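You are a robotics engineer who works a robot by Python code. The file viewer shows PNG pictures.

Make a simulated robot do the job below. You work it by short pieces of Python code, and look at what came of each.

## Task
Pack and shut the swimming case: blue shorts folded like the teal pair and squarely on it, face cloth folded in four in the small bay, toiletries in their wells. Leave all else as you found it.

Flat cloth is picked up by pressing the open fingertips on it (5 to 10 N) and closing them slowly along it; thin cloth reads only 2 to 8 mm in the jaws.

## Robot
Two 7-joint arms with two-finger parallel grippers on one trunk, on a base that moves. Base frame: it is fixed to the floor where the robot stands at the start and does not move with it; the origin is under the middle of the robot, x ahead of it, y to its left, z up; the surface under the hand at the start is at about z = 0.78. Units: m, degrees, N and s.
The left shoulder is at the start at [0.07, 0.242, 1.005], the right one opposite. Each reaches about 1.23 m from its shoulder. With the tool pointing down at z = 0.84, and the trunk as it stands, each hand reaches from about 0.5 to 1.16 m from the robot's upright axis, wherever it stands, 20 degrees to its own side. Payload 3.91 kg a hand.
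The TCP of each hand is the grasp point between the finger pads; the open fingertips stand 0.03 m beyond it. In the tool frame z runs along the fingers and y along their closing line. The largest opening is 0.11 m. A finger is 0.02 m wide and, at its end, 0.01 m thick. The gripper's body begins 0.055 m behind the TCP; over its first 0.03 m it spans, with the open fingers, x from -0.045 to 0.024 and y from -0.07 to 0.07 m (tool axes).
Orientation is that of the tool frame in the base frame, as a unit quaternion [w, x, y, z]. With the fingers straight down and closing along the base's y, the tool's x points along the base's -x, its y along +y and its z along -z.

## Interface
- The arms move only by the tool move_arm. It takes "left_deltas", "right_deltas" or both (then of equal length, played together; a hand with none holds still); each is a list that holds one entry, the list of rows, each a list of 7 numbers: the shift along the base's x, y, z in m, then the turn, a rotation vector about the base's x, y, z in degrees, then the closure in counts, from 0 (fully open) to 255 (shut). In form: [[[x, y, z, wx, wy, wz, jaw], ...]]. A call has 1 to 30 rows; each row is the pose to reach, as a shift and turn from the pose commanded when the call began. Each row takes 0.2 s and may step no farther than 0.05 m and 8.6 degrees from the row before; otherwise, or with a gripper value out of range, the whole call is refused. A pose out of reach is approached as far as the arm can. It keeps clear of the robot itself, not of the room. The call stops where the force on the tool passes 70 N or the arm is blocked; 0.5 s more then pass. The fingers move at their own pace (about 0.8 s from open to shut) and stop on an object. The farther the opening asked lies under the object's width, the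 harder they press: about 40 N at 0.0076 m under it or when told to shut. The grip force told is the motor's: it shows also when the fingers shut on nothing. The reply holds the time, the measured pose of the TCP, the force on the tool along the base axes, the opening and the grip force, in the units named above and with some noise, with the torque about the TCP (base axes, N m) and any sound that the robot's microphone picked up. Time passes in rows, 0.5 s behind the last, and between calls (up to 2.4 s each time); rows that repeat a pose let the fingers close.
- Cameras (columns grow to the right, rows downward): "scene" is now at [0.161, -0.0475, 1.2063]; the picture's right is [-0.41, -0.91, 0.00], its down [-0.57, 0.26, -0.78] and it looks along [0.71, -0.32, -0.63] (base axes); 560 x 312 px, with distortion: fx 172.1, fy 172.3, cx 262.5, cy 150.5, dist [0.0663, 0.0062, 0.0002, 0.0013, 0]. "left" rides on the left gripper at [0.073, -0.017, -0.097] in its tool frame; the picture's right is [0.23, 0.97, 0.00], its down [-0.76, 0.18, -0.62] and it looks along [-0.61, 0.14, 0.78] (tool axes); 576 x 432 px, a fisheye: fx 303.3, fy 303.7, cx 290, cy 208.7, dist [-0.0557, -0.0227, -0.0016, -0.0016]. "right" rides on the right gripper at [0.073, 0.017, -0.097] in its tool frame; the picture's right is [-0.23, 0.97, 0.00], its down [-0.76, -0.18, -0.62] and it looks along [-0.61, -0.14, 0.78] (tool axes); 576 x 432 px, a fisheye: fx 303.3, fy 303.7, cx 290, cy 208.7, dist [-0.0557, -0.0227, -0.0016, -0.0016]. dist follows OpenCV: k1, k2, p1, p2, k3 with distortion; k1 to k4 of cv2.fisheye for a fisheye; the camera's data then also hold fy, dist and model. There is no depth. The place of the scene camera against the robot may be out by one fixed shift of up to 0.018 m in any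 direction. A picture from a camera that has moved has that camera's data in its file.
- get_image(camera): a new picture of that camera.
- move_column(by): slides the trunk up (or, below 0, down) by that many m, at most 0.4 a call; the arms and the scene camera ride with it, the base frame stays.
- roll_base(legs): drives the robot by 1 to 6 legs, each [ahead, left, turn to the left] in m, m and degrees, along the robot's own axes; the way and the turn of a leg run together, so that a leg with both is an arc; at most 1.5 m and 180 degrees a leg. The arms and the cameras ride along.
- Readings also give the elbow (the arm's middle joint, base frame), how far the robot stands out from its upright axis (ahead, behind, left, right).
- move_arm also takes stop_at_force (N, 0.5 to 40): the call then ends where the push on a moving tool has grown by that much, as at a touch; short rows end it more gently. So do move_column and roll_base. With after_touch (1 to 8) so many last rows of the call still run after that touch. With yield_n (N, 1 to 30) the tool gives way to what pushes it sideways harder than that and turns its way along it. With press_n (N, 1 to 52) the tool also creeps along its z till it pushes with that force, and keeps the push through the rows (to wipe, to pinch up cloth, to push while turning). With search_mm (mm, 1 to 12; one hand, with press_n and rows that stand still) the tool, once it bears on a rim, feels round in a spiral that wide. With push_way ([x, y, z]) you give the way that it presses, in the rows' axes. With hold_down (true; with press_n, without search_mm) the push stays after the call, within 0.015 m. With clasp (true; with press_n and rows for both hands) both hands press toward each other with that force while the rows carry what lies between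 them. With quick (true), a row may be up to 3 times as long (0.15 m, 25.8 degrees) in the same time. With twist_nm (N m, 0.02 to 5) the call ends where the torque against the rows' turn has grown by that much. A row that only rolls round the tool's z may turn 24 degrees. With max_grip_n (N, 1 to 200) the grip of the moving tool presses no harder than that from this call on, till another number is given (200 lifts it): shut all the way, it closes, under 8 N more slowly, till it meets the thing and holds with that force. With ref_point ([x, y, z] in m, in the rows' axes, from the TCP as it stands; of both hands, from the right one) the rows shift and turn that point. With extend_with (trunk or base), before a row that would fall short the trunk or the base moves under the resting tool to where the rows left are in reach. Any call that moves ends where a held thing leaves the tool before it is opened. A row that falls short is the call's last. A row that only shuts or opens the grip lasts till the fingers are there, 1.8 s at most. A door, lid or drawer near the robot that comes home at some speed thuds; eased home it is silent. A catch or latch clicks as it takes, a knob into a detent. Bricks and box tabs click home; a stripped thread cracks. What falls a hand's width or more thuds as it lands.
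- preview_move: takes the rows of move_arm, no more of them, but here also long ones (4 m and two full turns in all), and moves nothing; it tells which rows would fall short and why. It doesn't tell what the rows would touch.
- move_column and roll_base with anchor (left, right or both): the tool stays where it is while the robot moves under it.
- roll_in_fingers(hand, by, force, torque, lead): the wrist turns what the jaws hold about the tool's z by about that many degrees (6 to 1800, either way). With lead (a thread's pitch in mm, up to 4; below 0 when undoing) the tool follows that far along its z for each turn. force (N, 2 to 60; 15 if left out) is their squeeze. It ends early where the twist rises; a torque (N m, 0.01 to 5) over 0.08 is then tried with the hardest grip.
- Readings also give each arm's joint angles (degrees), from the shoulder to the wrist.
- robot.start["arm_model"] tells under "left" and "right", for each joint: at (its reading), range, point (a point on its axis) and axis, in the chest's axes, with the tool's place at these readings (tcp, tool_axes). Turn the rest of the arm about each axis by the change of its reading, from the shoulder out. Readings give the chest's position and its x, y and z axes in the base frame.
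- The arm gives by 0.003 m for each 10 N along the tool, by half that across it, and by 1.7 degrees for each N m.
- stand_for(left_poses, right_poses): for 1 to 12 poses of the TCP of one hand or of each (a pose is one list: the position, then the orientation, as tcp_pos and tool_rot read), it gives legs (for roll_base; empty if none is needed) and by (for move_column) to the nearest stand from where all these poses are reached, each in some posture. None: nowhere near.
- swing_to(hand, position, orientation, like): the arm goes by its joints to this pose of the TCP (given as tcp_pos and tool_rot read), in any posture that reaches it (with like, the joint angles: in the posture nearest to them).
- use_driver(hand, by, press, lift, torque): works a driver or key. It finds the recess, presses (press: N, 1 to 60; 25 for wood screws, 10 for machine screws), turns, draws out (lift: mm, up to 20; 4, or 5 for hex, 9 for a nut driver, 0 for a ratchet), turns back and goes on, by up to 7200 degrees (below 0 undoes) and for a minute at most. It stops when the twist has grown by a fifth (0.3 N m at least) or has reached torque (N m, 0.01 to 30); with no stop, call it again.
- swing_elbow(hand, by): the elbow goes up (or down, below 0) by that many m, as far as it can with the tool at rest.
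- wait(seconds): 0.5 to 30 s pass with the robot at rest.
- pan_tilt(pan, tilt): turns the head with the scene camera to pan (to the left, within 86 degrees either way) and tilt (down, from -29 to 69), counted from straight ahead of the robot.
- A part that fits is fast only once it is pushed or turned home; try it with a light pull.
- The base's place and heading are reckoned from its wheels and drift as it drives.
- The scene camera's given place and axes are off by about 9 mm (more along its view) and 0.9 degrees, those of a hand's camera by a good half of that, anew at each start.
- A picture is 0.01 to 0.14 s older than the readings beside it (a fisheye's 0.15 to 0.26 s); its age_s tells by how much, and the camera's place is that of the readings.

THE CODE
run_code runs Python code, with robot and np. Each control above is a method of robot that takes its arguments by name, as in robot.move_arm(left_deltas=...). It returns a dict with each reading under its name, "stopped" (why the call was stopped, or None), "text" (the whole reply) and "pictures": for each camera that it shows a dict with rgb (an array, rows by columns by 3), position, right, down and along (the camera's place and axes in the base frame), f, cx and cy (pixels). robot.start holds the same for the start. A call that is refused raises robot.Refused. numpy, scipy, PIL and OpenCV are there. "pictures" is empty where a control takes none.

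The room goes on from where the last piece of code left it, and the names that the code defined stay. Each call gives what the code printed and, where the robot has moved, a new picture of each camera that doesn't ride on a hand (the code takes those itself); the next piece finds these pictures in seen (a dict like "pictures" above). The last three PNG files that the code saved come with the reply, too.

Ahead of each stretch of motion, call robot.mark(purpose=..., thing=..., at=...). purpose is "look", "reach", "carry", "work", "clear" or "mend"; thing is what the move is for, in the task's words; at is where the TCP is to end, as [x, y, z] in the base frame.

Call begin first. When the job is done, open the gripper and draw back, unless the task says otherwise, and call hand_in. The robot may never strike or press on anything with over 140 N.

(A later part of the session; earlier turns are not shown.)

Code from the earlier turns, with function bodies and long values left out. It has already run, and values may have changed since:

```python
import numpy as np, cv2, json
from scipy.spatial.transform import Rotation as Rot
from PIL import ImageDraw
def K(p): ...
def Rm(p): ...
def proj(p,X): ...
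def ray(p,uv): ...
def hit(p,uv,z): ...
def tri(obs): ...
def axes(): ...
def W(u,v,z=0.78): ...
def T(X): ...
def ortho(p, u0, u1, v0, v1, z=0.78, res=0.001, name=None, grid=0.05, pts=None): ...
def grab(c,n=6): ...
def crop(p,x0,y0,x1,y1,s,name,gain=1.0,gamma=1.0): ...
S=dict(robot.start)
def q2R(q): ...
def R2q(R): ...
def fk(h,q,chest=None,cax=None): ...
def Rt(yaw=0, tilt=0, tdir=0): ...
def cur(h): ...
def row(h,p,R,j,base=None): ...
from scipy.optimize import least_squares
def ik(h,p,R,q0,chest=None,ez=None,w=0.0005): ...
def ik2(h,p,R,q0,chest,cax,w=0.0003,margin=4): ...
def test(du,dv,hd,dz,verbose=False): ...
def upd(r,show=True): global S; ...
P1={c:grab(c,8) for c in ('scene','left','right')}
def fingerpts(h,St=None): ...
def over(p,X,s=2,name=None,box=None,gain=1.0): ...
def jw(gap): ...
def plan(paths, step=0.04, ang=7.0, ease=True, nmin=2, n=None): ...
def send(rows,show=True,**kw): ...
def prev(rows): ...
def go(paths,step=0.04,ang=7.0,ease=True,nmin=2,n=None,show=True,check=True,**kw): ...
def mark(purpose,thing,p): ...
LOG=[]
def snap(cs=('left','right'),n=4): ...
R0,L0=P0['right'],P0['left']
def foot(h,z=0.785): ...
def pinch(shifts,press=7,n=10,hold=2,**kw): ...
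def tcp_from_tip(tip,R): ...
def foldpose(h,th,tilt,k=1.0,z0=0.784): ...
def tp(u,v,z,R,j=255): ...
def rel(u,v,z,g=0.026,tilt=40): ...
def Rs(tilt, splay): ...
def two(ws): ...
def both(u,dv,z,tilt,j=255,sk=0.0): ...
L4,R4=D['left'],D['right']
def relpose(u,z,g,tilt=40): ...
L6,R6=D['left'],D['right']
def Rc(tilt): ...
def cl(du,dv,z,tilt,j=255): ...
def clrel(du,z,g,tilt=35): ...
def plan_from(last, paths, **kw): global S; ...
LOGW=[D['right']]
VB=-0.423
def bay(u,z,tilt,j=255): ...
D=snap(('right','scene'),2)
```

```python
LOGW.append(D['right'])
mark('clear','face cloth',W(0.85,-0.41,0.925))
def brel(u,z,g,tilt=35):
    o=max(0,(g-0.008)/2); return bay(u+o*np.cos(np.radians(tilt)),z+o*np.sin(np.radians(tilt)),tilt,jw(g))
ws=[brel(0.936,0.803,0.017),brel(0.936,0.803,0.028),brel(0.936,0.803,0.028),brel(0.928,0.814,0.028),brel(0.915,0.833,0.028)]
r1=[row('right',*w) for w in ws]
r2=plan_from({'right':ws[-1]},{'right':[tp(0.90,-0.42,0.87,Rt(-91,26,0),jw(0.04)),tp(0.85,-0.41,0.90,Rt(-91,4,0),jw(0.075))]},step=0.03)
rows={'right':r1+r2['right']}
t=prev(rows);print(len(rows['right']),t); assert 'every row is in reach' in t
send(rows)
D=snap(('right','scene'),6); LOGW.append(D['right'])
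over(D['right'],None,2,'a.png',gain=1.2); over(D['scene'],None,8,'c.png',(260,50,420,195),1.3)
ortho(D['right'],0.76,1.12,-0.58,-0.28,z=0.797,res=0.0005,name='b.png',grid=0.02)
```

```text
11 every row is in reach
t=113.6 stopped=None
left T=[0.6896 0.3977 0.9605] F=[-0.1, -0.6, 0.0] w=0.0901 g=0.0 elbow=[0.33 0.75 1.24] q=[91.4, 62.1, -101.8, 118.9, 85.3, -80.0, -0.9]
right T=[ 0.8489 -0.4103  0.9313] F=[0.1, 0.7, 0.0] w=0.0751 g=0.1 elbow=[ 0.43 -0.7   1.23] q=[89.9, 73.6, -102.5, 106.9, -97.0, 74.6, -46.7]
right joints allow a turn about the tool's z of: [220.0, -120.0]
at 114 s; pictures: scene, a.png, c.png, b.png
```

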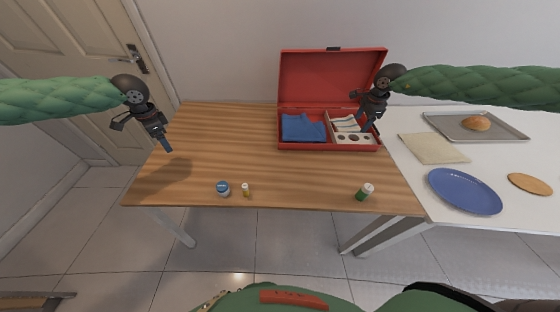

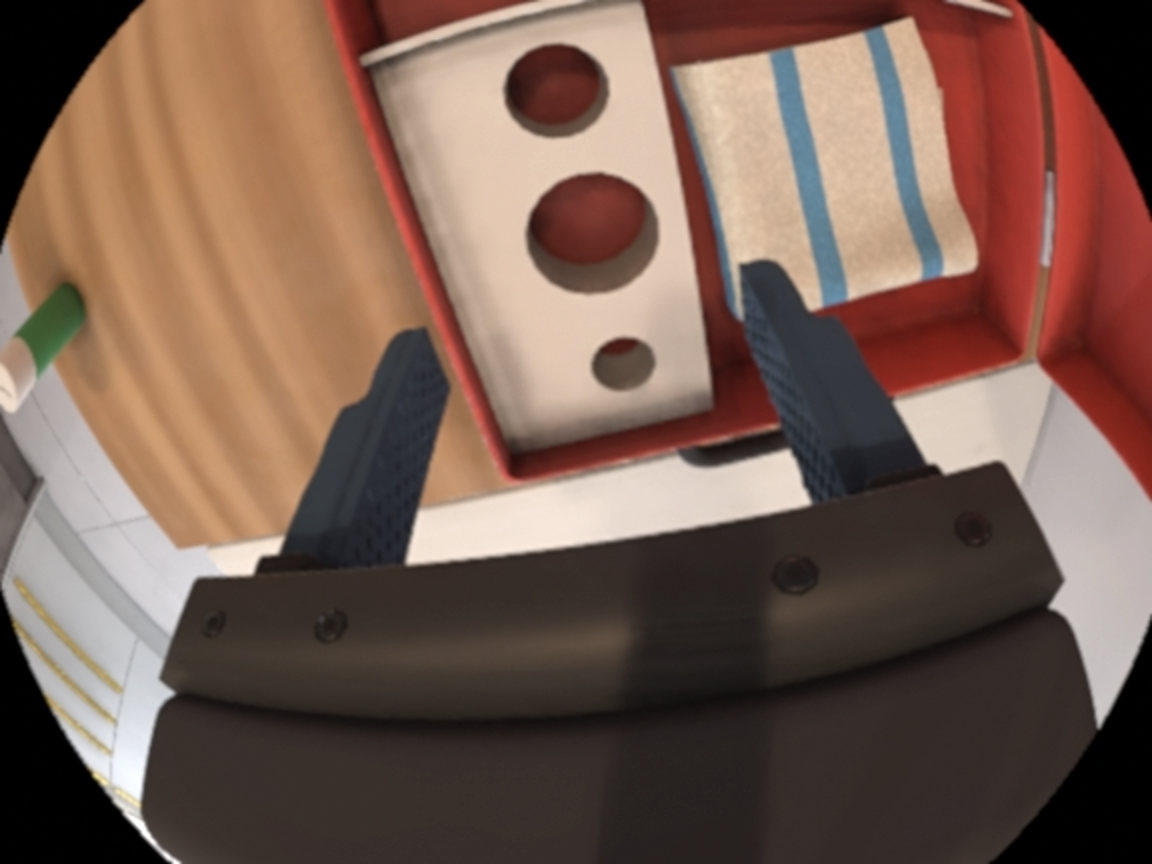

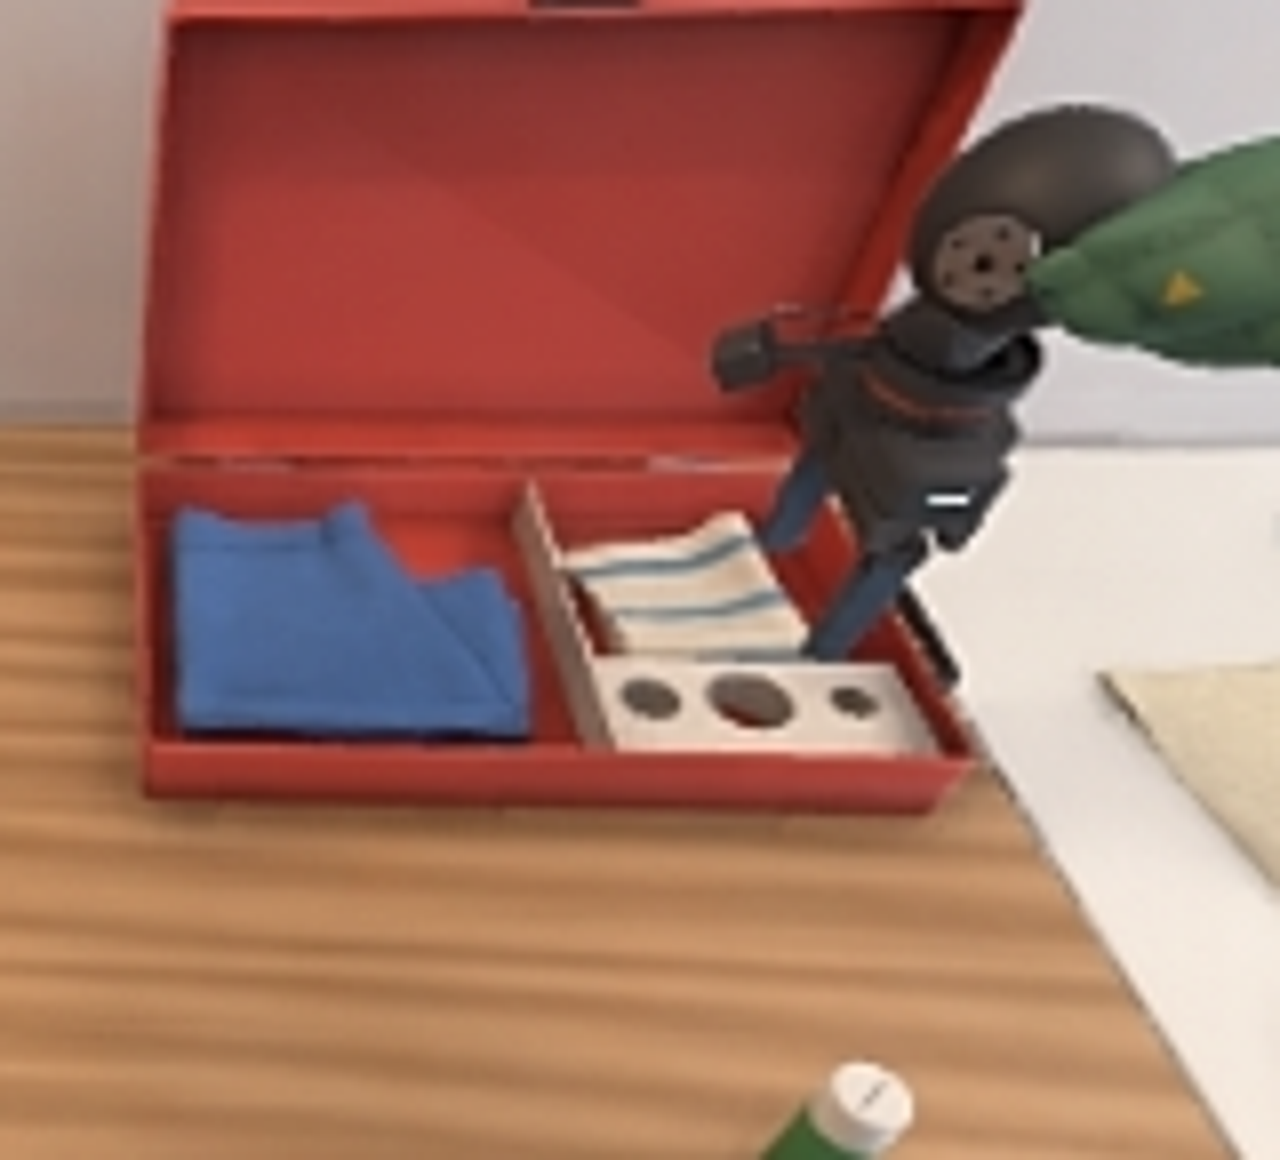

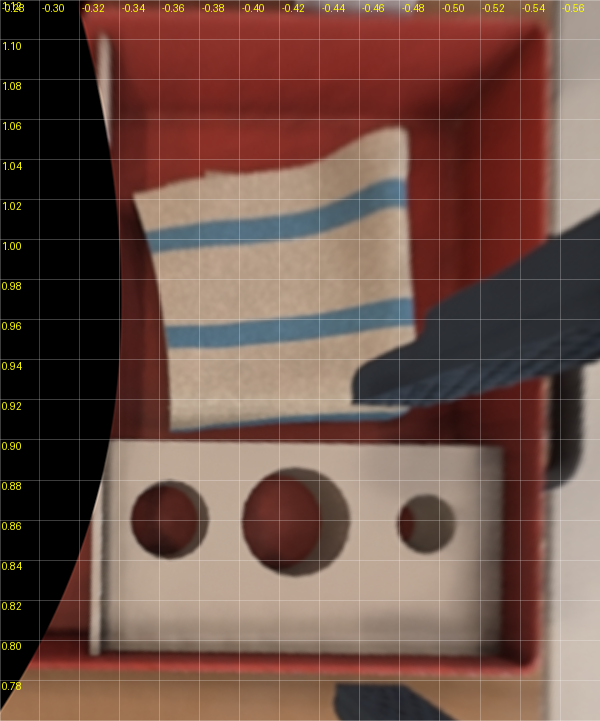

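```python
from scipy.ndimage import map_coordinates, gaussian_filter
def corr(p,x):
    q=dict(p); M=Rm(p); dR=Rot.from_rotvec(x[3:6]).as_matrix()
    q['position']=p['position']+x[:3]@M; M2=dR@M
    q['right'],q['down'],q['along']=M2; return q
def rim(p,c,r,z,search=6,sign=1,chan=None,n=60,thr=4):
    g=gaussian_filter(p['rgb'].astype(float)[...,1] if chan is None else chan,0.7)
    th=np.linspace(0,2*np.pi,n,endpoint=False)
    C=np.array([W(c[0]+r*np.cos(t),c[1]+r*np.sin(t),z) for t in th]); uv=proj(p,C); c0=uv.mean(0); out=[]
    for q in uv:
        d=(q-c0)/np.linalg.norm(q-c0); s=np.arange(-search,search+.01,0.25); pp=q+s[:,None]*d
        if pp.min()<1 or pp[:,0].max()>574 or pp[:,1].max()>430: continue
        v=map_coordinates(g,[pp[:,1],pp[:,0]],order=1); gr=sign*np.gradient(gaussian_filter(v,2),s); k=gr.argmax()
        if 2<k<len(s)-3 and gr[k]>thr and v[-1]>90: out.append(pp[k])
    return np.array(out)
wells0=[(0.857,-0.363,0.018),(0.856,-0.423,0.025),(0.855,-0.484,0.0135)]
views=[(R0,[0,1,2]),(R6,[0]),(R4,[0]),(LOGW[1],[0,1]),(LOGW[2],[0,1]),(LOGW[3],[0,1]),(LOGW[4],[0,1,2])]
OB=[]
for vi,(p,ws_) in enumerate(views):
    for w in ws_:
        e=rim(p,wells0[w][:2],wells0[w][2],0.813,search=8 if vi>=3 else 5)
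        if len(e)>15: OB.append((vi,w,e))
print([(v,w,len(e)) for v,w,e in OB])
# fingertip inner corners as seen (open 0.11, first picture pair P1)
FT=[([0.01,-1,0.03],(130+209/4-.5,685/4-.5)),([-0.01,-1,0.03],(130+265/4-.5,798/4-.5)),([0.01,1,0.03],(130+1097/4-.5,510/4-.5)),([-0.01,1,0.03],(130+1102/4-.5,640/4-.5))]
St=LOG[0]['S']; pF=np.array(St['right_tcp_pos']);RF=q2R(St['right_tool_rot'])
def res(x,detail=False):
    out=[]
    for vi,w,e in OB:
        q=corr(views[vi][0],x[:6]); X=T(hit(q,e,x[6])); c=x[7+3*w:10+3*w]
        d=(np.hypot(X[:,0]-c[0],X[:,1]-c[1])-c[2])/0.0007/np.sqrt(len(e)/4); out.append(d)
        if detail: print(vi,w,'fit',circ(X),'rms mm',round(float(np.sqrt(np.mean((np.hypot(X[:,0]-c[0],X[:,1]-c[1])-c[2])**2))*1000),2))
    q=corr(P1['right'],x[:6])
    for l,uv in FT:
        X=pF+RF.apply([l[0]*(1+x[18]),l[1]*(0.055+x[16]),l[2]+x[17]]); out.append((proj(q,X)-uv)/1.0)
    out+= [x[:3]/0.004,x[3:6]/0.008,[x[16]/0.001,x[17]/0.001,x[18]/0.1]]
    return np.concatenate(out)
def circ(X):
    s=least_squares(lambda c:np.hypot(X[:,0]-c[0],X[:,1]-c[1])-c[2],[X[:,0].mean(),X[:,1].mean(),0.02],loss='soft_l1',f_scale=0.0003); return s.x
x0=np.r_[np.zeros(6),0.813,np.ravel(wells0),0,0,0]
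s=least_squares(res,x0,loss='soft_l1',f_scale=0.7,x_scale=0.001); XC=s.x
print('cam',XC[:3],np.degrees(XC[3:6]),'z',XC[6]);print(XC[7:16].reshape(3,3),XC[16:]); rr=res(XC,True); print(rr[-17:])
I=over(LOGW[4],None,3,None,(220,0,380,220),1.2);Dw=ImageDraw.Draw(I)
for vi,w,e in OB:
    if vi==6:
        for u,v in e: Dw.point([((u-220+.5)*3,(v+.5)*3)],fill=(0,255,0))
I.save('a.png')
```

```text
[(0, 0, 60), (0, 1, 53), (0, 2, 60), (1, 0, 60), (2, 0, 43), (3, 0, 35), (3, 1, 60), (4, 0, 60), (4, 1, 54), (5, 0, 48), (5, 1, 25), (6, 0, 60), (6, 1, 60), (6, 2, 60)]
cam [0.0008 0.0007 0.0023] [0.0951 0.2448 0.5621] z 0.8122822362930996
[[ 0.8582 -0.3652  0.0179]
 [ 0.858  -0.4236  0.0249]
 [ 0.8574 -0.4841  0.0133]] [ 0.0012  0.0014 -0.061 ]
0 0 fit [ 0.8582 -0.3651  0.0176] rms mm 0.33
0 1 fit [ 0.858  -0.4235  0.0246] rms mm 0.39
0 2 fit [ 0.8577 -0.484   0.013 ] rms mm 0.45
1 0 fit [ 0.8578 -0.3651  0.0176] rms mm 0.37
2 0 fit [ 0.858  -0.3657  0.0178] rms mm 0.41
3 0 fit [ 0.8587 -0.3646  0.0181] rms mm 0.65
3 1 fit [ 0.8585 -0.4233  0.0251] rms mm 0.51
4 0 fit [ 0.8566 -0.3651  0.0182] rms mm 1.16
4 1 fit [ 0.8562 -0.4234  0.0251] rms mm 1.34
5 0 fit [ 0.8598 -0.3655  0.0186] rms mm 0.99
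5 1 fit [ 0.8594 -0.425   0.0257] rms mm 1.53
6 0 fit [ 0.8587 -0.365   0.0181] rms mm 0.43
6 1 fit [ 0.858  -0.4235  0.0251] rms mm 0.29
6 2 fit [ 0.8573 -0.4841  0.0135] rms mm 0.3
[ 1.0435 -0.0499  0.5318 -0.0137  0.3562  0.2595  0.425   1.1554  0.2073  0.1793  0.5711  0.2075  0.5342  1.2263  1.1706  1.4412 -0.6102]
at 114 s; pictures: a.png
```

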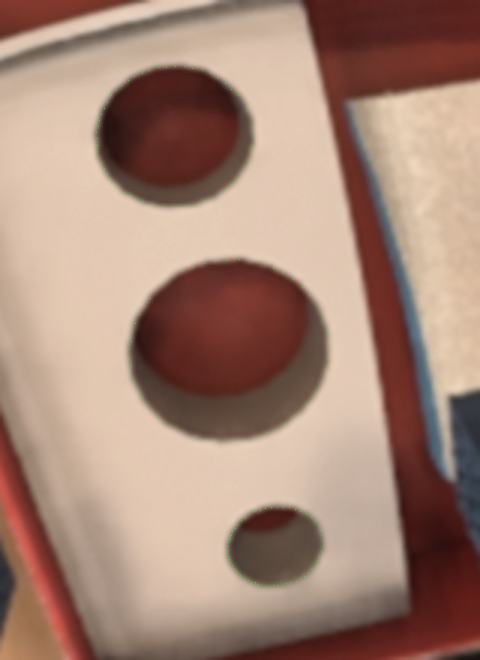

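```python
WELL=XC[7:16].reshape(3,3); ZW=XC[6]
def C(p): return corr(p,XC[:6])
Rg=[d for d in LOG if 'right' in d and abs(T(np.array(d['S']['right_tcp_pos']))[0]-0.6125)<0.001][0]['right']
X,e=tri([(C(Rg),(33,200)),(C(R6),(132,286)),(C(LOGW[4]),(2,193))]);print(T(X),e)
print(T(hit(C(Rg),[(80,145)],0.782)),T(hit(C(R6),[(142,230)],0.782)))
mark('reach','toiletries: green bottle',W(0.56,-0.355,0.868))
go({'right':[tp(0.68,-0.372,0.915,Rt(-91),jw(0.07)),tp(0.566,-0.356,0.895,Rt(-91),jw(0.066))]})
D=snap(('right',),6); Rg2=D['right']
over(D['right'],None,2,'a.png',gain=1.2); over(Rg,None,8,'b.png',(10,120,120,230),1.2)
```

```text
[ 0.5586 -0.3616  0.8629] [0.0003, 0.0022, 0.0024]
[[ 0.5569 -0.358   0.782 ]] [[ 0.5592 -0.3594  0.782 ]]
t=116.1 stopped=None
left T=[0.6899 0.3977 0.9599] F=[-0.7, 0.1, 0.1] w=0.0901 g=0.1 elbow=[0.33 0.74 1.24] q=[91.3, 61.9, -101.9, 118.6, 85.3, -79.9, -1.1]
right T=[ 0.5649 -0.3569  0.9238] F=[0.1, 0.4, -0.1] w=0.066 g=0.0 elbow=[ 0.29 -0.76  1.23] q=[84.3, 90.4, -103.4, 141.0, -105.0, 77.9, -28.6]
right joints allow a turn about the tool's z of: [200.0, -140.0]
at 116 s; pictures: scene, a.png, b.png
```

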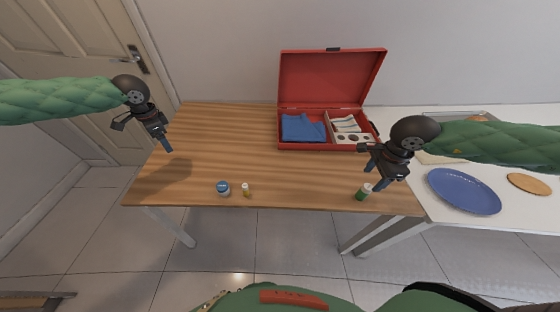

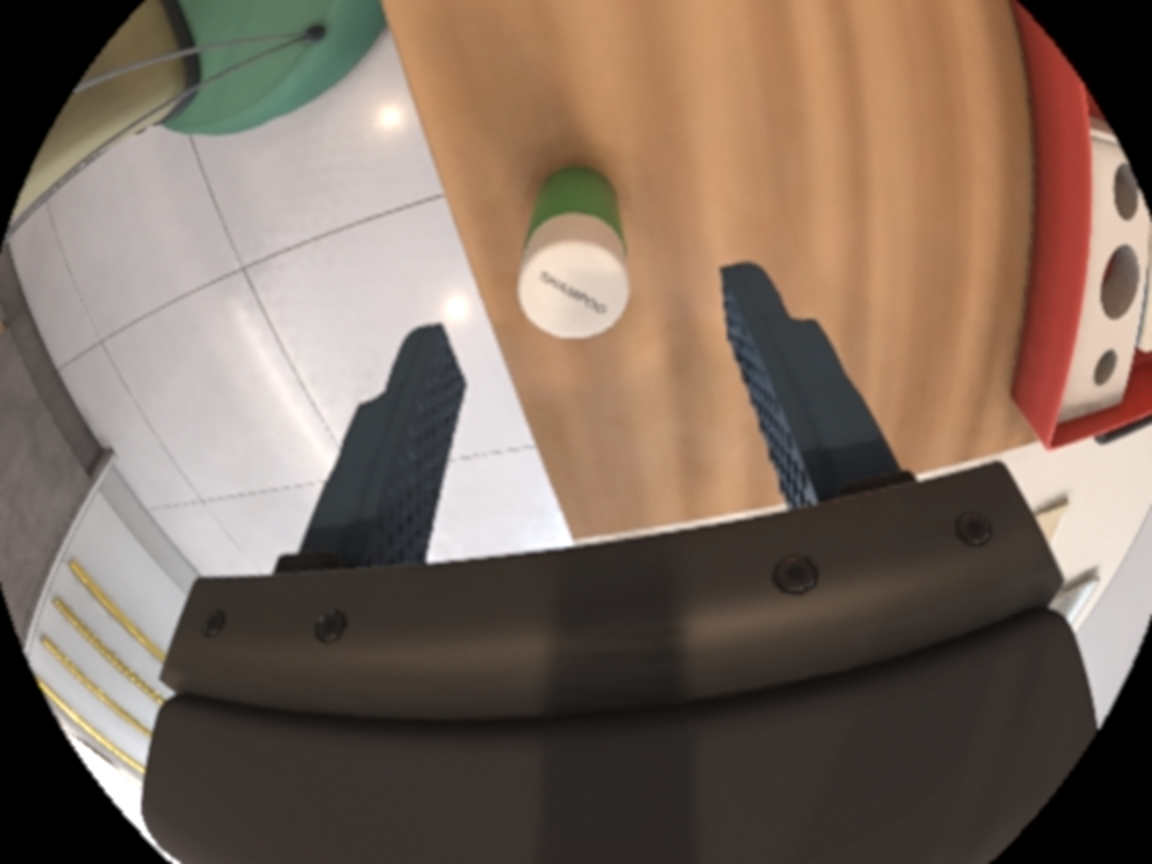

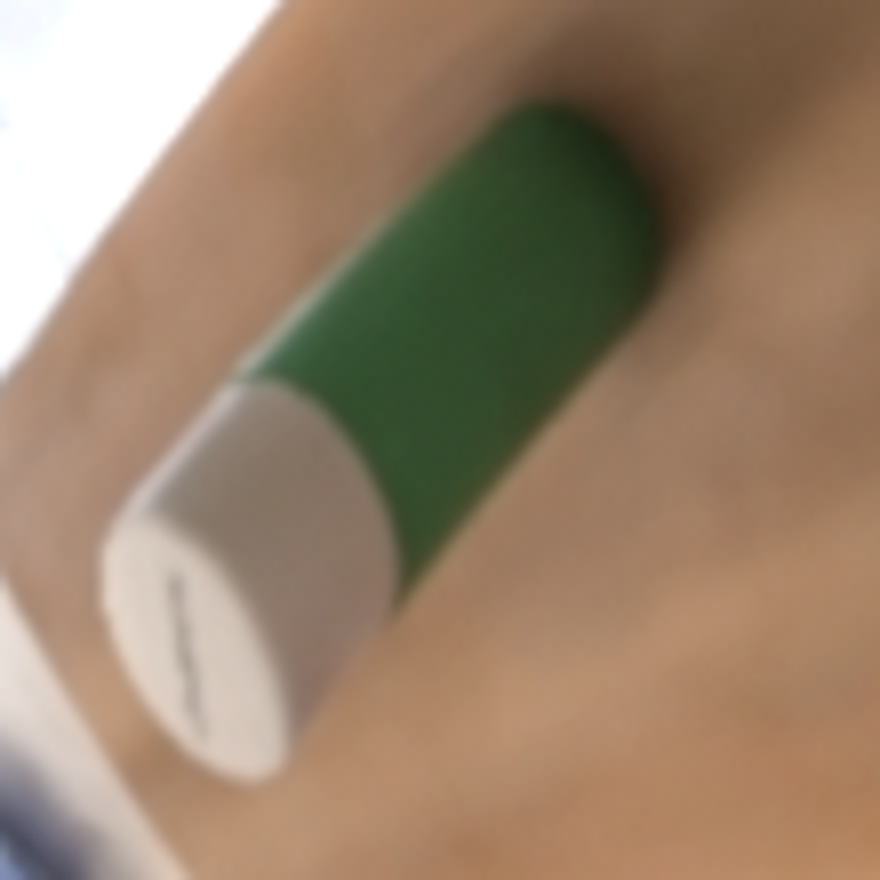

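```python
X,e=tri([(C(Rg),(33,201.4)),(C(Rg2),(286.1,145.7))]);G=T(X);print(G,e)
def cyl(c,r,zs,n=24):
    return np.array([W(c[0]+r*np.cos(t),c[1]+r*np.sin(t),z) for z in zs for t in np.linspace(0,2*np.pi,n,endpoint=False)])
print(T(hit(C(Rg2),[(259,145),(314.5,143),(286,168.5)],G[2]-0.002)), T(hit(C(Rg2),[(288,83)],0.781)))
over(C(Rg2),cyl(G,0.016,[0.781,G[2]-0.002]),8,'a.png',(235,70,340,180),1.2)
over(C(Rg),cyl(G,0.016,[0.781,G[2]-0.002]),8,'b.png',(10,120,120,230),1.2)
```

```text
[ 0.5597 -0.3622  0.863 ] [0.0004, 0.0004]
[[ 0.5444 -0.3586  0.861 ]
 [ 0.5764 -0.3651  0.861 ]
 [ 0.5558 -0.3782  0.861 ]] [[ 0.5634 -0.3456  0.781 ]]
at 116 s; pictures: a.png, b.png
```

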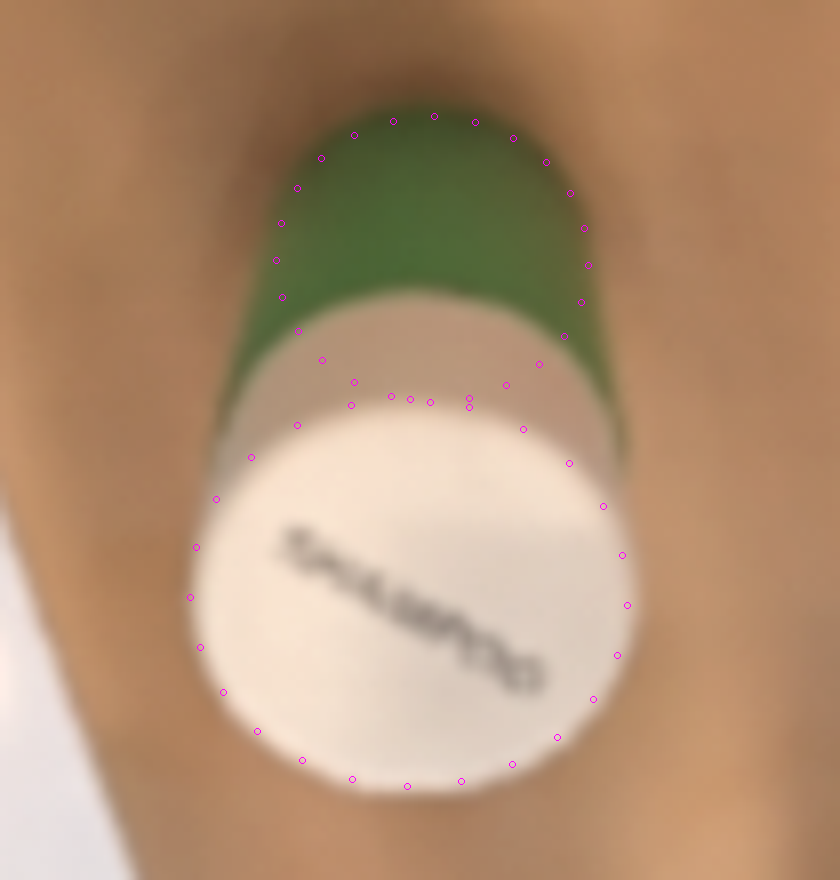

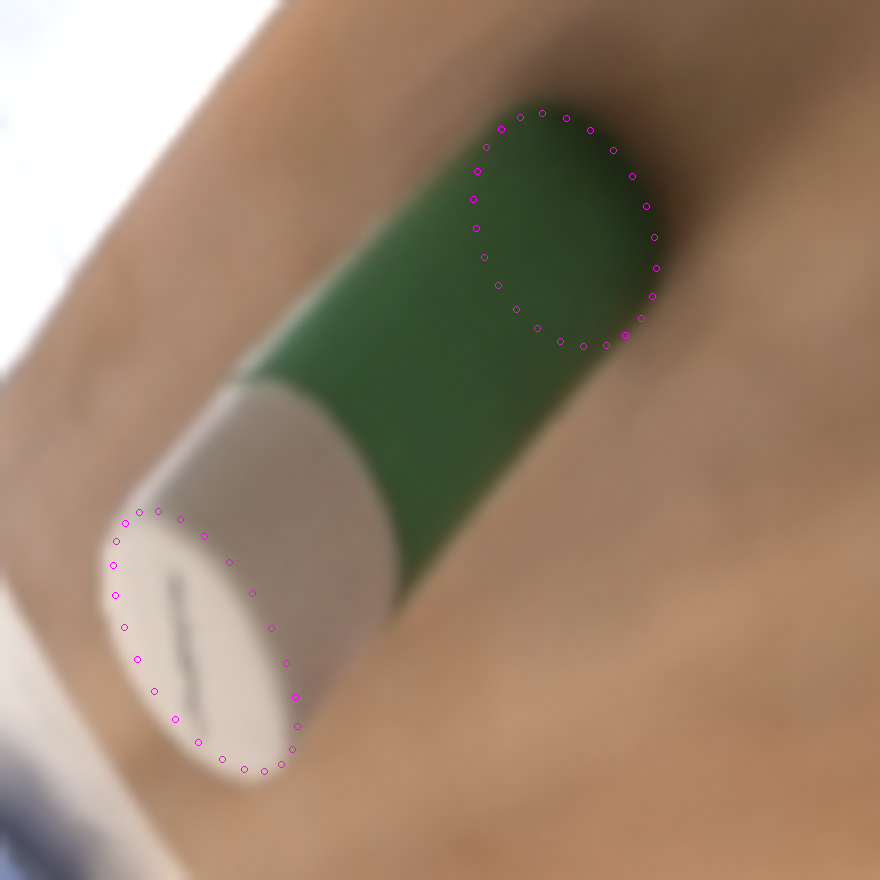

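```python
RW=Rt(-91)
go({'right':[tp(0.560,-0.362,0.86,RW,jw(0.056)),tp(0.560,-0.362,0.828,RW,jw(0.052))]},step=0.025,show=False)
p0,_=cur('right'); print(T(p0))
fix=row('right',*tp(0.560,-0.362,0.828,RW,255))
r=send({'right':[fix]*5},max_grip_n=20)
D=snap(('right',),4); GP=dict(S); Rg3=D['right']
over(C(Rg3),cyl(G,0.0168,[0.781,G[2]-0.002]),4,'a.png',(190,80,400,300),1.2)
```

```text
[ 0.5596 -0.3624  0.859 ]
t=118.7 stopped=None
left T=[0.6894 0.3978 0.9602] F=[-0.9, 0.3, -0.3] w=0.0901 g=0.1 elbow=[0.33 0.75 1.24] q=[91.3, 61.9, -101.9, 118.6, 85.3, -79.9, -1.1]
right T=[ 0.5605 -0.3607  0.8576] F=[0.5, -0.1, -0.4] w=0.0184 g=0.3 elbow=[ 0.3  -0.75  1.22] q=[77.9, 88.7, -106.6, 138.5, -112.6, 71.4, -27.7]
right joints allow a turn about the tool's z of: [200.0, -140.0]
at 119 s; pictures: scene, a.png
```

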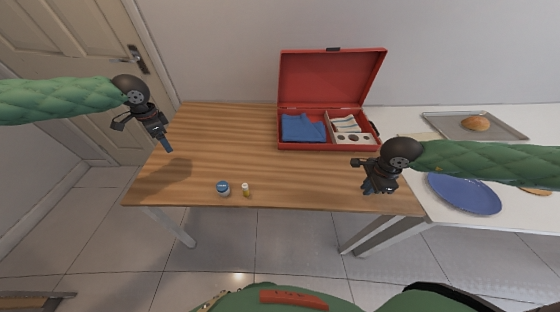

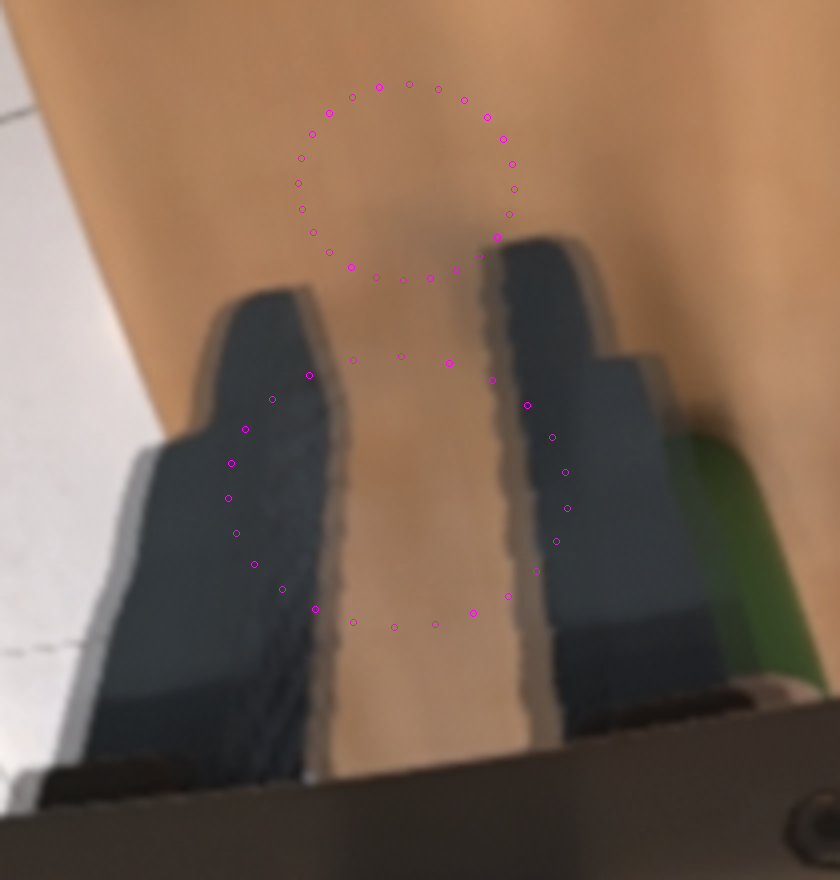

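```python
print(r['text'])
D=snap(('right','scene','left'),1)
over(D['right'],None,2,'a.png',gain=1.2); over(D['scene'],None,8,'c.png',(320,120,480,245),1.3); over(D['left'],None,2,'b.png',gain=1.2)
```

```text
time_s: 118.7
left_tcp_pos: [0.7916, 0.083, 0.9602]
left_tool_rot: [0.001, 0.603, 0.798, -0.003]
left_wrist_force: [-0.9, 0.3, -0.3]
left_mean force: [-0.22, 0.12, -0.08]
left_moment: [-0.04, -0.04, 0.01]
left_gripper_width: 0.0901
left_grip_force: 0.1
left_joint angles: [91.3, 61.9, -101.9, 118.6, 85.3, -79.9, -1.1]
left_elbow: [0.6064, 0.5459, 1.2428]
right_tcp_pos: [0.3653, -0.5575, 0.8576]
right_tool_rot: [-0.002, 0.843, 0.539, 0.001]
right_wrist_force: [0.5, -0.1, -0.4]
right_mean force: [0.05, -0.12, -0.23]
right_moment: [0.01, -0.01, 0.01]
right_gripper_width: 0.0184
right_grip_force: 0.3
right_joint angles: [77.9, 88.7, -106.6, 138.5, -112.6, 71.4, -27.7]
right_elbow: [-0.0332, -0.8116, 1.2208]
right joints allow a turn about the tool's z of: [200.0, -140.0]
trunk travel left (down, up): [-0.688, 0.252]
robot x, y, heading: [0.0703, -0.0305, -16.0]
stands out: [0.723, 0.27, 0.789, 0.867]
chest position: [0.0793, -0.0341, 1.2421]
chest axes: [[0.9612, -0.2758, -0.0064], [0.2758, 0.9612, 0.0008], [0.0059, -0.0025, 1.0]]
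head pan, tilt: [-6.1, 48.0]
at 119 s; pictures: a.png, c.png, b.png
```

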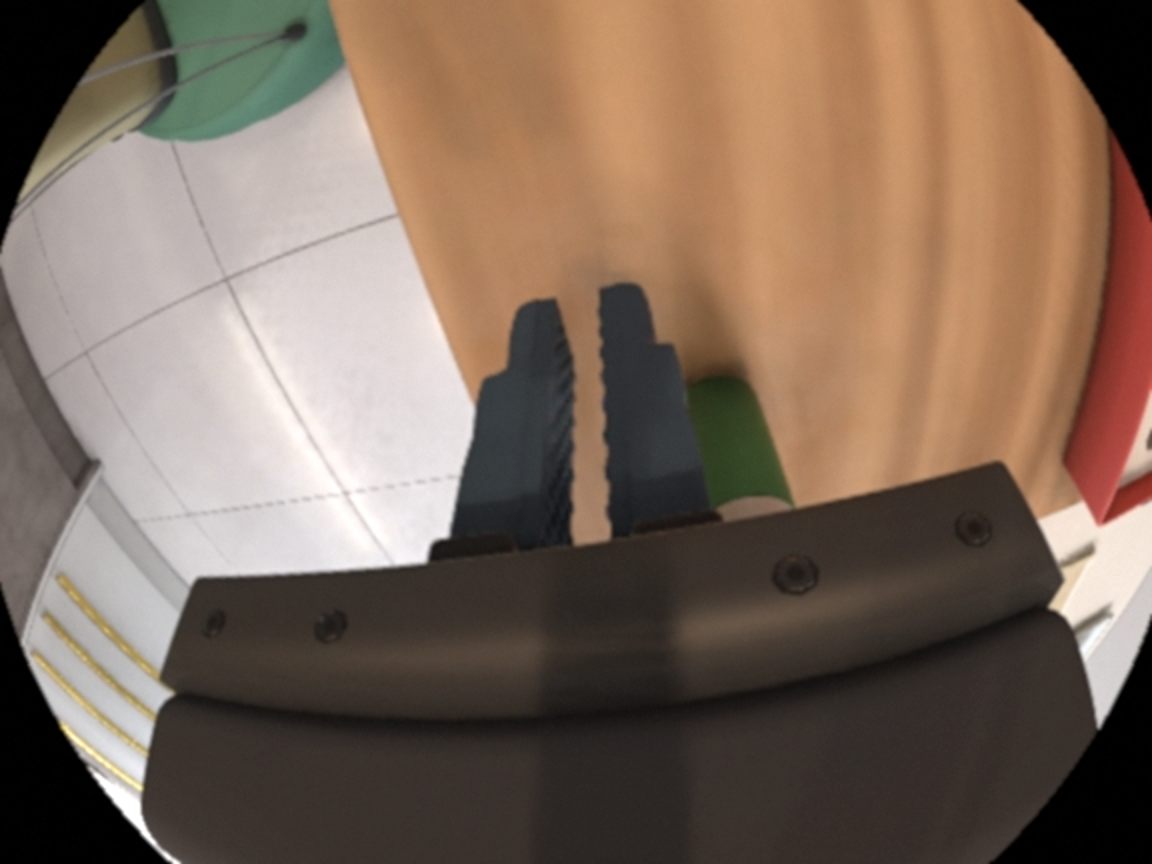

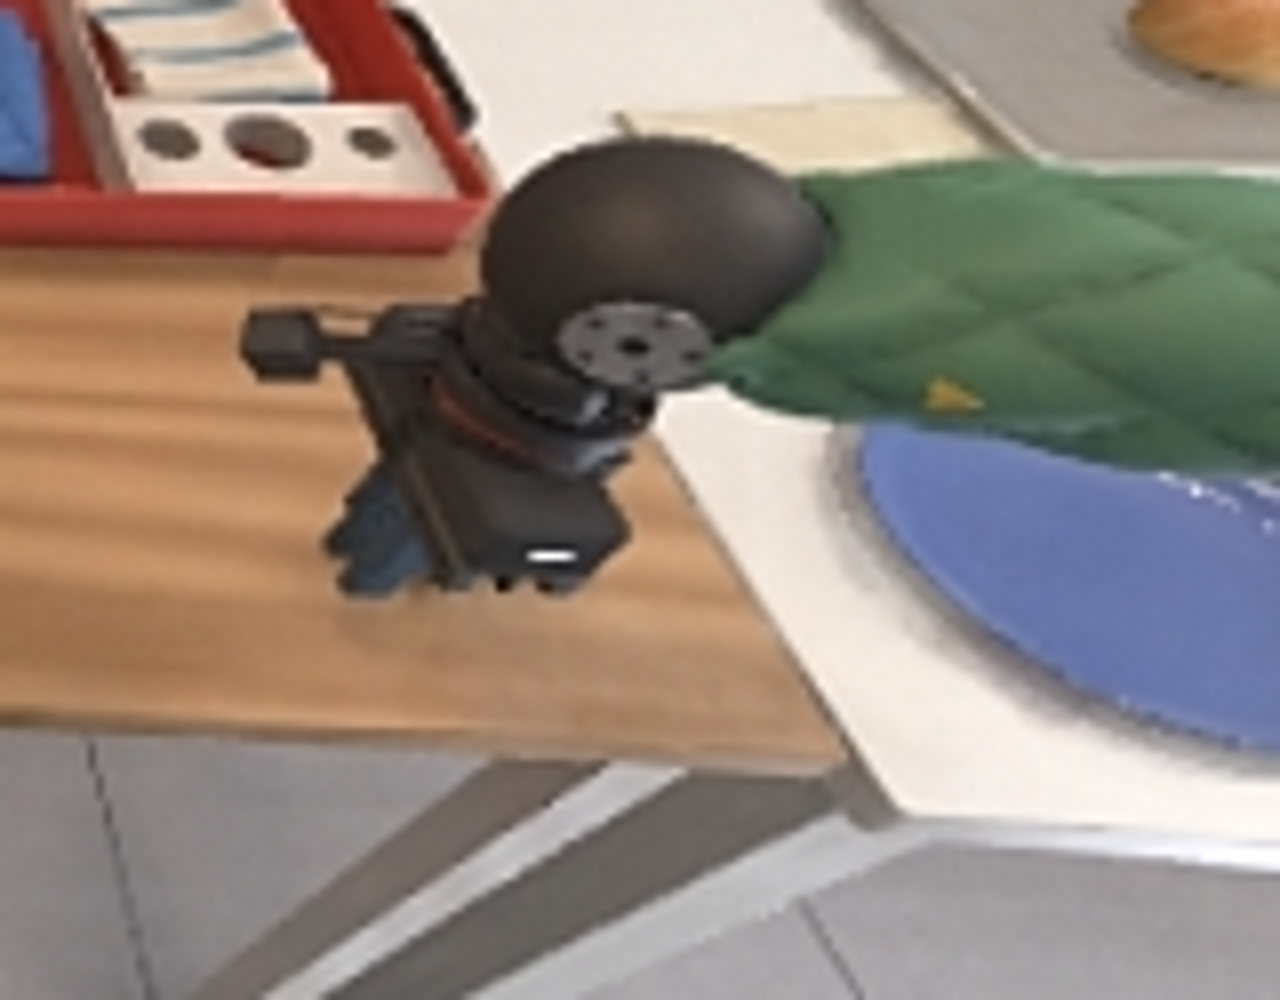

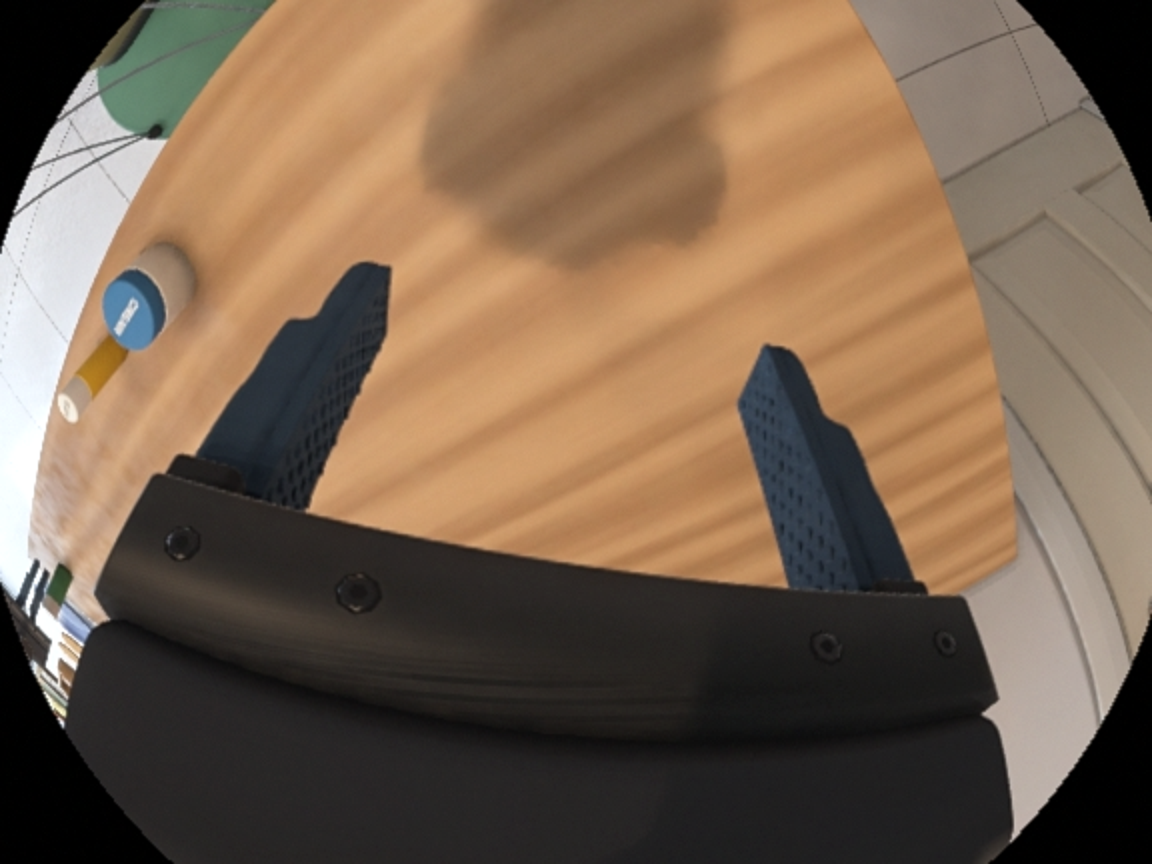

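```python
D=snap(('right',),6); q=C(D['right'])
e1=T(hit(q,[(359,188.3),(347,190.5),(370,191)],0.781)); print(e1)
cam=T(q['position']); print(cam)
d=e1[0,:2]-cam[:2]; G2_=e1[0,:2]+d/np.linalg.norm(d)*0.0168; print(G2_)
over(q,cyl(G2_,0.0168,[0.781,0.838]),8,'a.png',(320,170,420,275),1.6)
```

```text
[[ 0.5954 -0.4192  0.781 ]
 [ 0.5866 -0.4192  0.781 ]
 [ 0.6032 -0.4234  0.781 ]]
[ 0.577  -0.2905  0.9552]
[ 0.5978 -0.4358]
at 119 s; pictures: a.png
```

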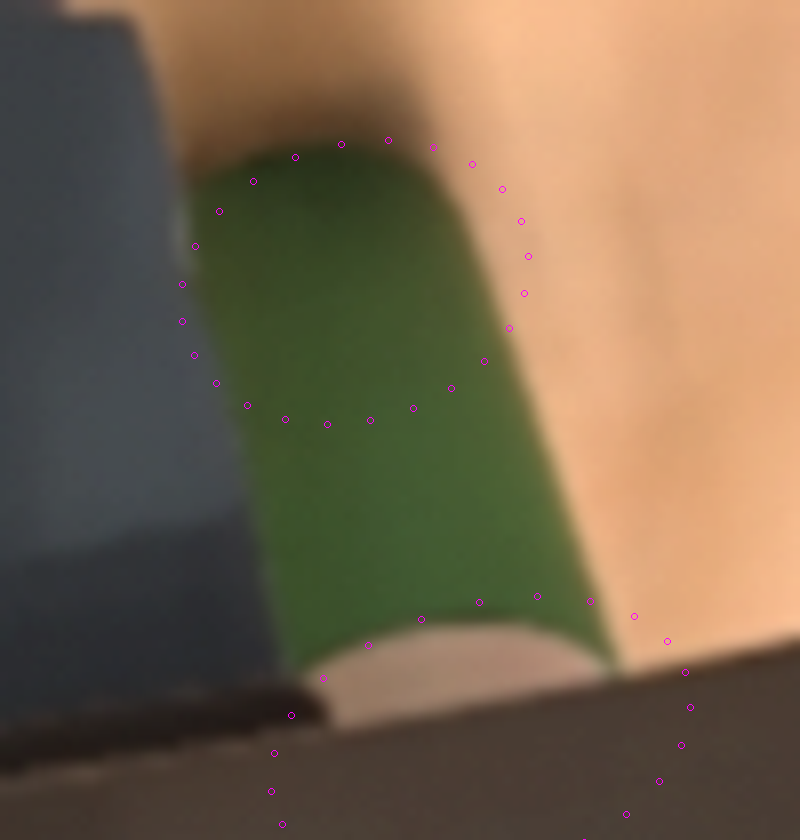

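```python
mark('mend','toiletries: green bottle',W(0.592,-0.436,0.858))
go({'right':[tp(0.578,-0.368,0.835,RW,jw(0.05)),tp(0.592,-0.39,0.838,RW,jw(0.074))]},step=0.012,n=5)
D=snap(('right',),6); q=C(D['right']); Rg4=D['right']
over(q,cyl((0.592,-0.436),0.0168,[0.781,0.861]),5,'a.png',(210,110,390,300),1.3)
```

```text
t=120.7 stopped=None
left T=[0.6895 0.3976 0.9603] F=[0.3, -0.2, 1.5] w=0.0901 g=0.1 elbow=[0.33 0.75 1.24] q=[91.3, 61.9, -101.9, 118.6, 85.3, -79.9, -1.1]
right T=[ 0.5916 -0.3893  0.8685] F=[1.3, 0.1, -0.7] w=0.0742 g=0.1 elbow=[ 0.29 -0.76  1.23] q=[78.6, 89.8, -104.1, 134.7, -109.1, 72.3, -32.7]
right joints allow a turn about the tool's z of: [200.0, -130.0]
at 121 s; pictures: scene, a.png
```

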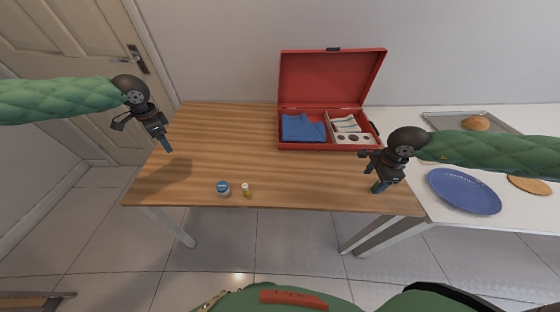

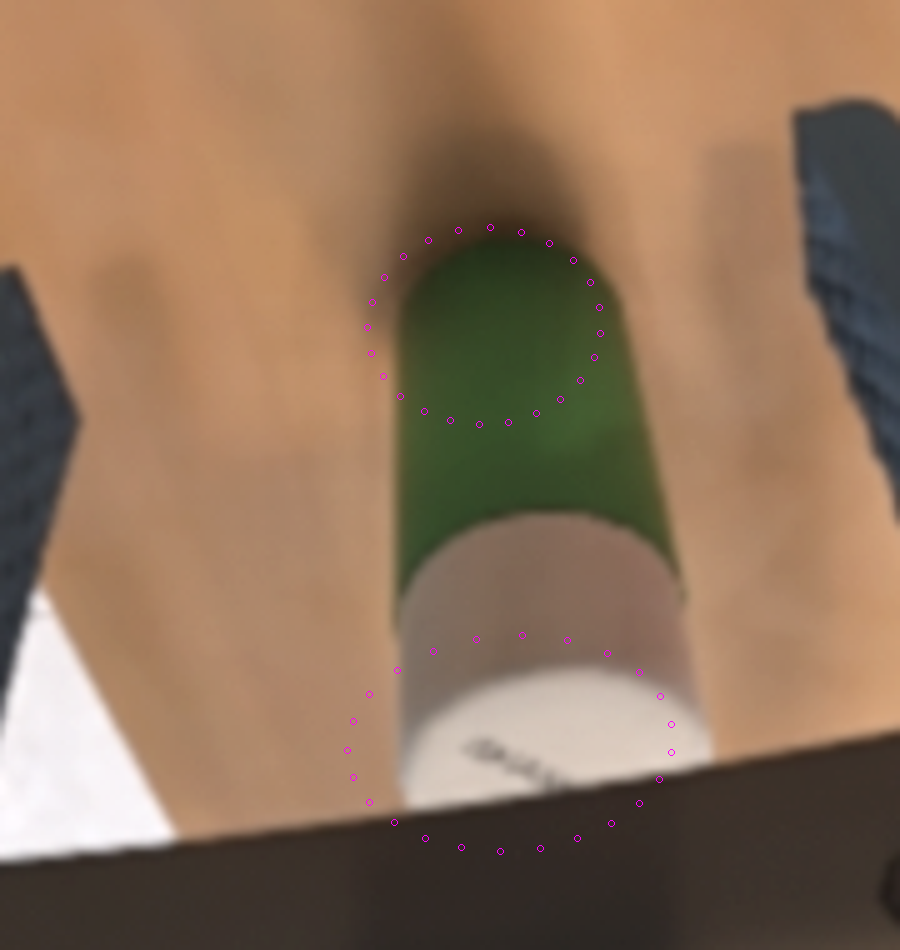

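```python
def px(x,y,x0,y0,s): return (x0+x/s-.5,y0+y/s-.5)
Xs=T(hit(q,[px(*p,210,110,5) for p in [(403,790),(440,715),(500,678),(575,666),(650,685),(700,725)]],0.861))
f=least_squares(lambda c:np.hypot(Xs[:,0]-c[0],Xs[:,1]-c[1])-0.0158,[0.595,-0.44]);print(f.x,f.fun)
Xb=T(hit(q,[px(*p,210,110,5) for p in [(403,305),(450,250),(510,232),(570,245),(620,300)]],0.781))
f2=least_squares(lambda c:np.hypot(Xb[:,0]-c[0],Xb[:,1]-c[1])-0.0168,[0.595,-0.44]);print(f2.x,f2.fun)
G=(f.x+f2.x)/2; print(G)
assert abs(G[0]-0.595)<0.005 and abs(G[1]+0.439)<0.006
go({'right':[tp(G[0],G[1],0.828,RW,jw(0.054))]},step=0.018)
D=snap(('right',),1); over(C(D['right']),cyl(G,0.0168,[0.781,0.861]),4,'b.png',(190,80,400,300),1.2)
fix=row('right',*tp(G[0],G[1],0.828,RW,255))
r=send({'right':[fix]*5},max_grip_n=25)
D=snap(('right',),4); GP=dict(S); Rg3=D['right']
over(C(Rg3),cyl(G,0.0168,[0.781,0.861]),4,'a.png',(190,80,400,300),1.2)
```

```text
[ 0.596  -0.4405] [ 0.0005 -0.0004  0.      0.0003 -0.0001  0.0003]
[ 0.5956 -0.4378] [-0.0003 -0.      0.0002  0.     -0.0004]
[ 0.5958 -0.4391]
t=121.9 stopped=None
left T=[0.6894 0.3976 0.9604] F=[0.3, 0.5, 0.3] w=0.0901 g=0.0 elbow=[0.33 0.75 1.24] q=[91.3, 61.9, -101.9, 118.6, 85.3, -79.9, -1.1]
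right T=[ 0.5964 -0.4394  0.8551] F=[0.2, -0.3, 0.7] w=0.0559 g=0.0 elbow=[ 0.26 -0.77  1.23] q=[77.0, 93.5, -103.5, 131.2, -108.0, 69.6, -40.2]
right joints allow a turn about the tool's z of: [210.0, -130.0]
t=123.2 stopped=None
left T=[0.6894 0.3975 0.9604] F=[-0.5, -0.7, 0.2] w=0.0901 g=0.0 elbow=[0.33 0.75 1.24] q=[91.3, 61.9, -101.9, 118.6, 85.3, -79.9, -1.1]
right T=[ 0.596  -0.439   0.8609] F=[-0.9, -0.5, 0.1] w=0.0327 g=22.6 elbow=[ 0.26 -0.77  1.24] q=[77.1, 93.6, -103.2, 131.3, -107.3, 69.9, -40.5]
right joints allow a turn about the tool's z of: [210.0, -130.0]
at 123 s; pictures: scene, b.png, a.png
```

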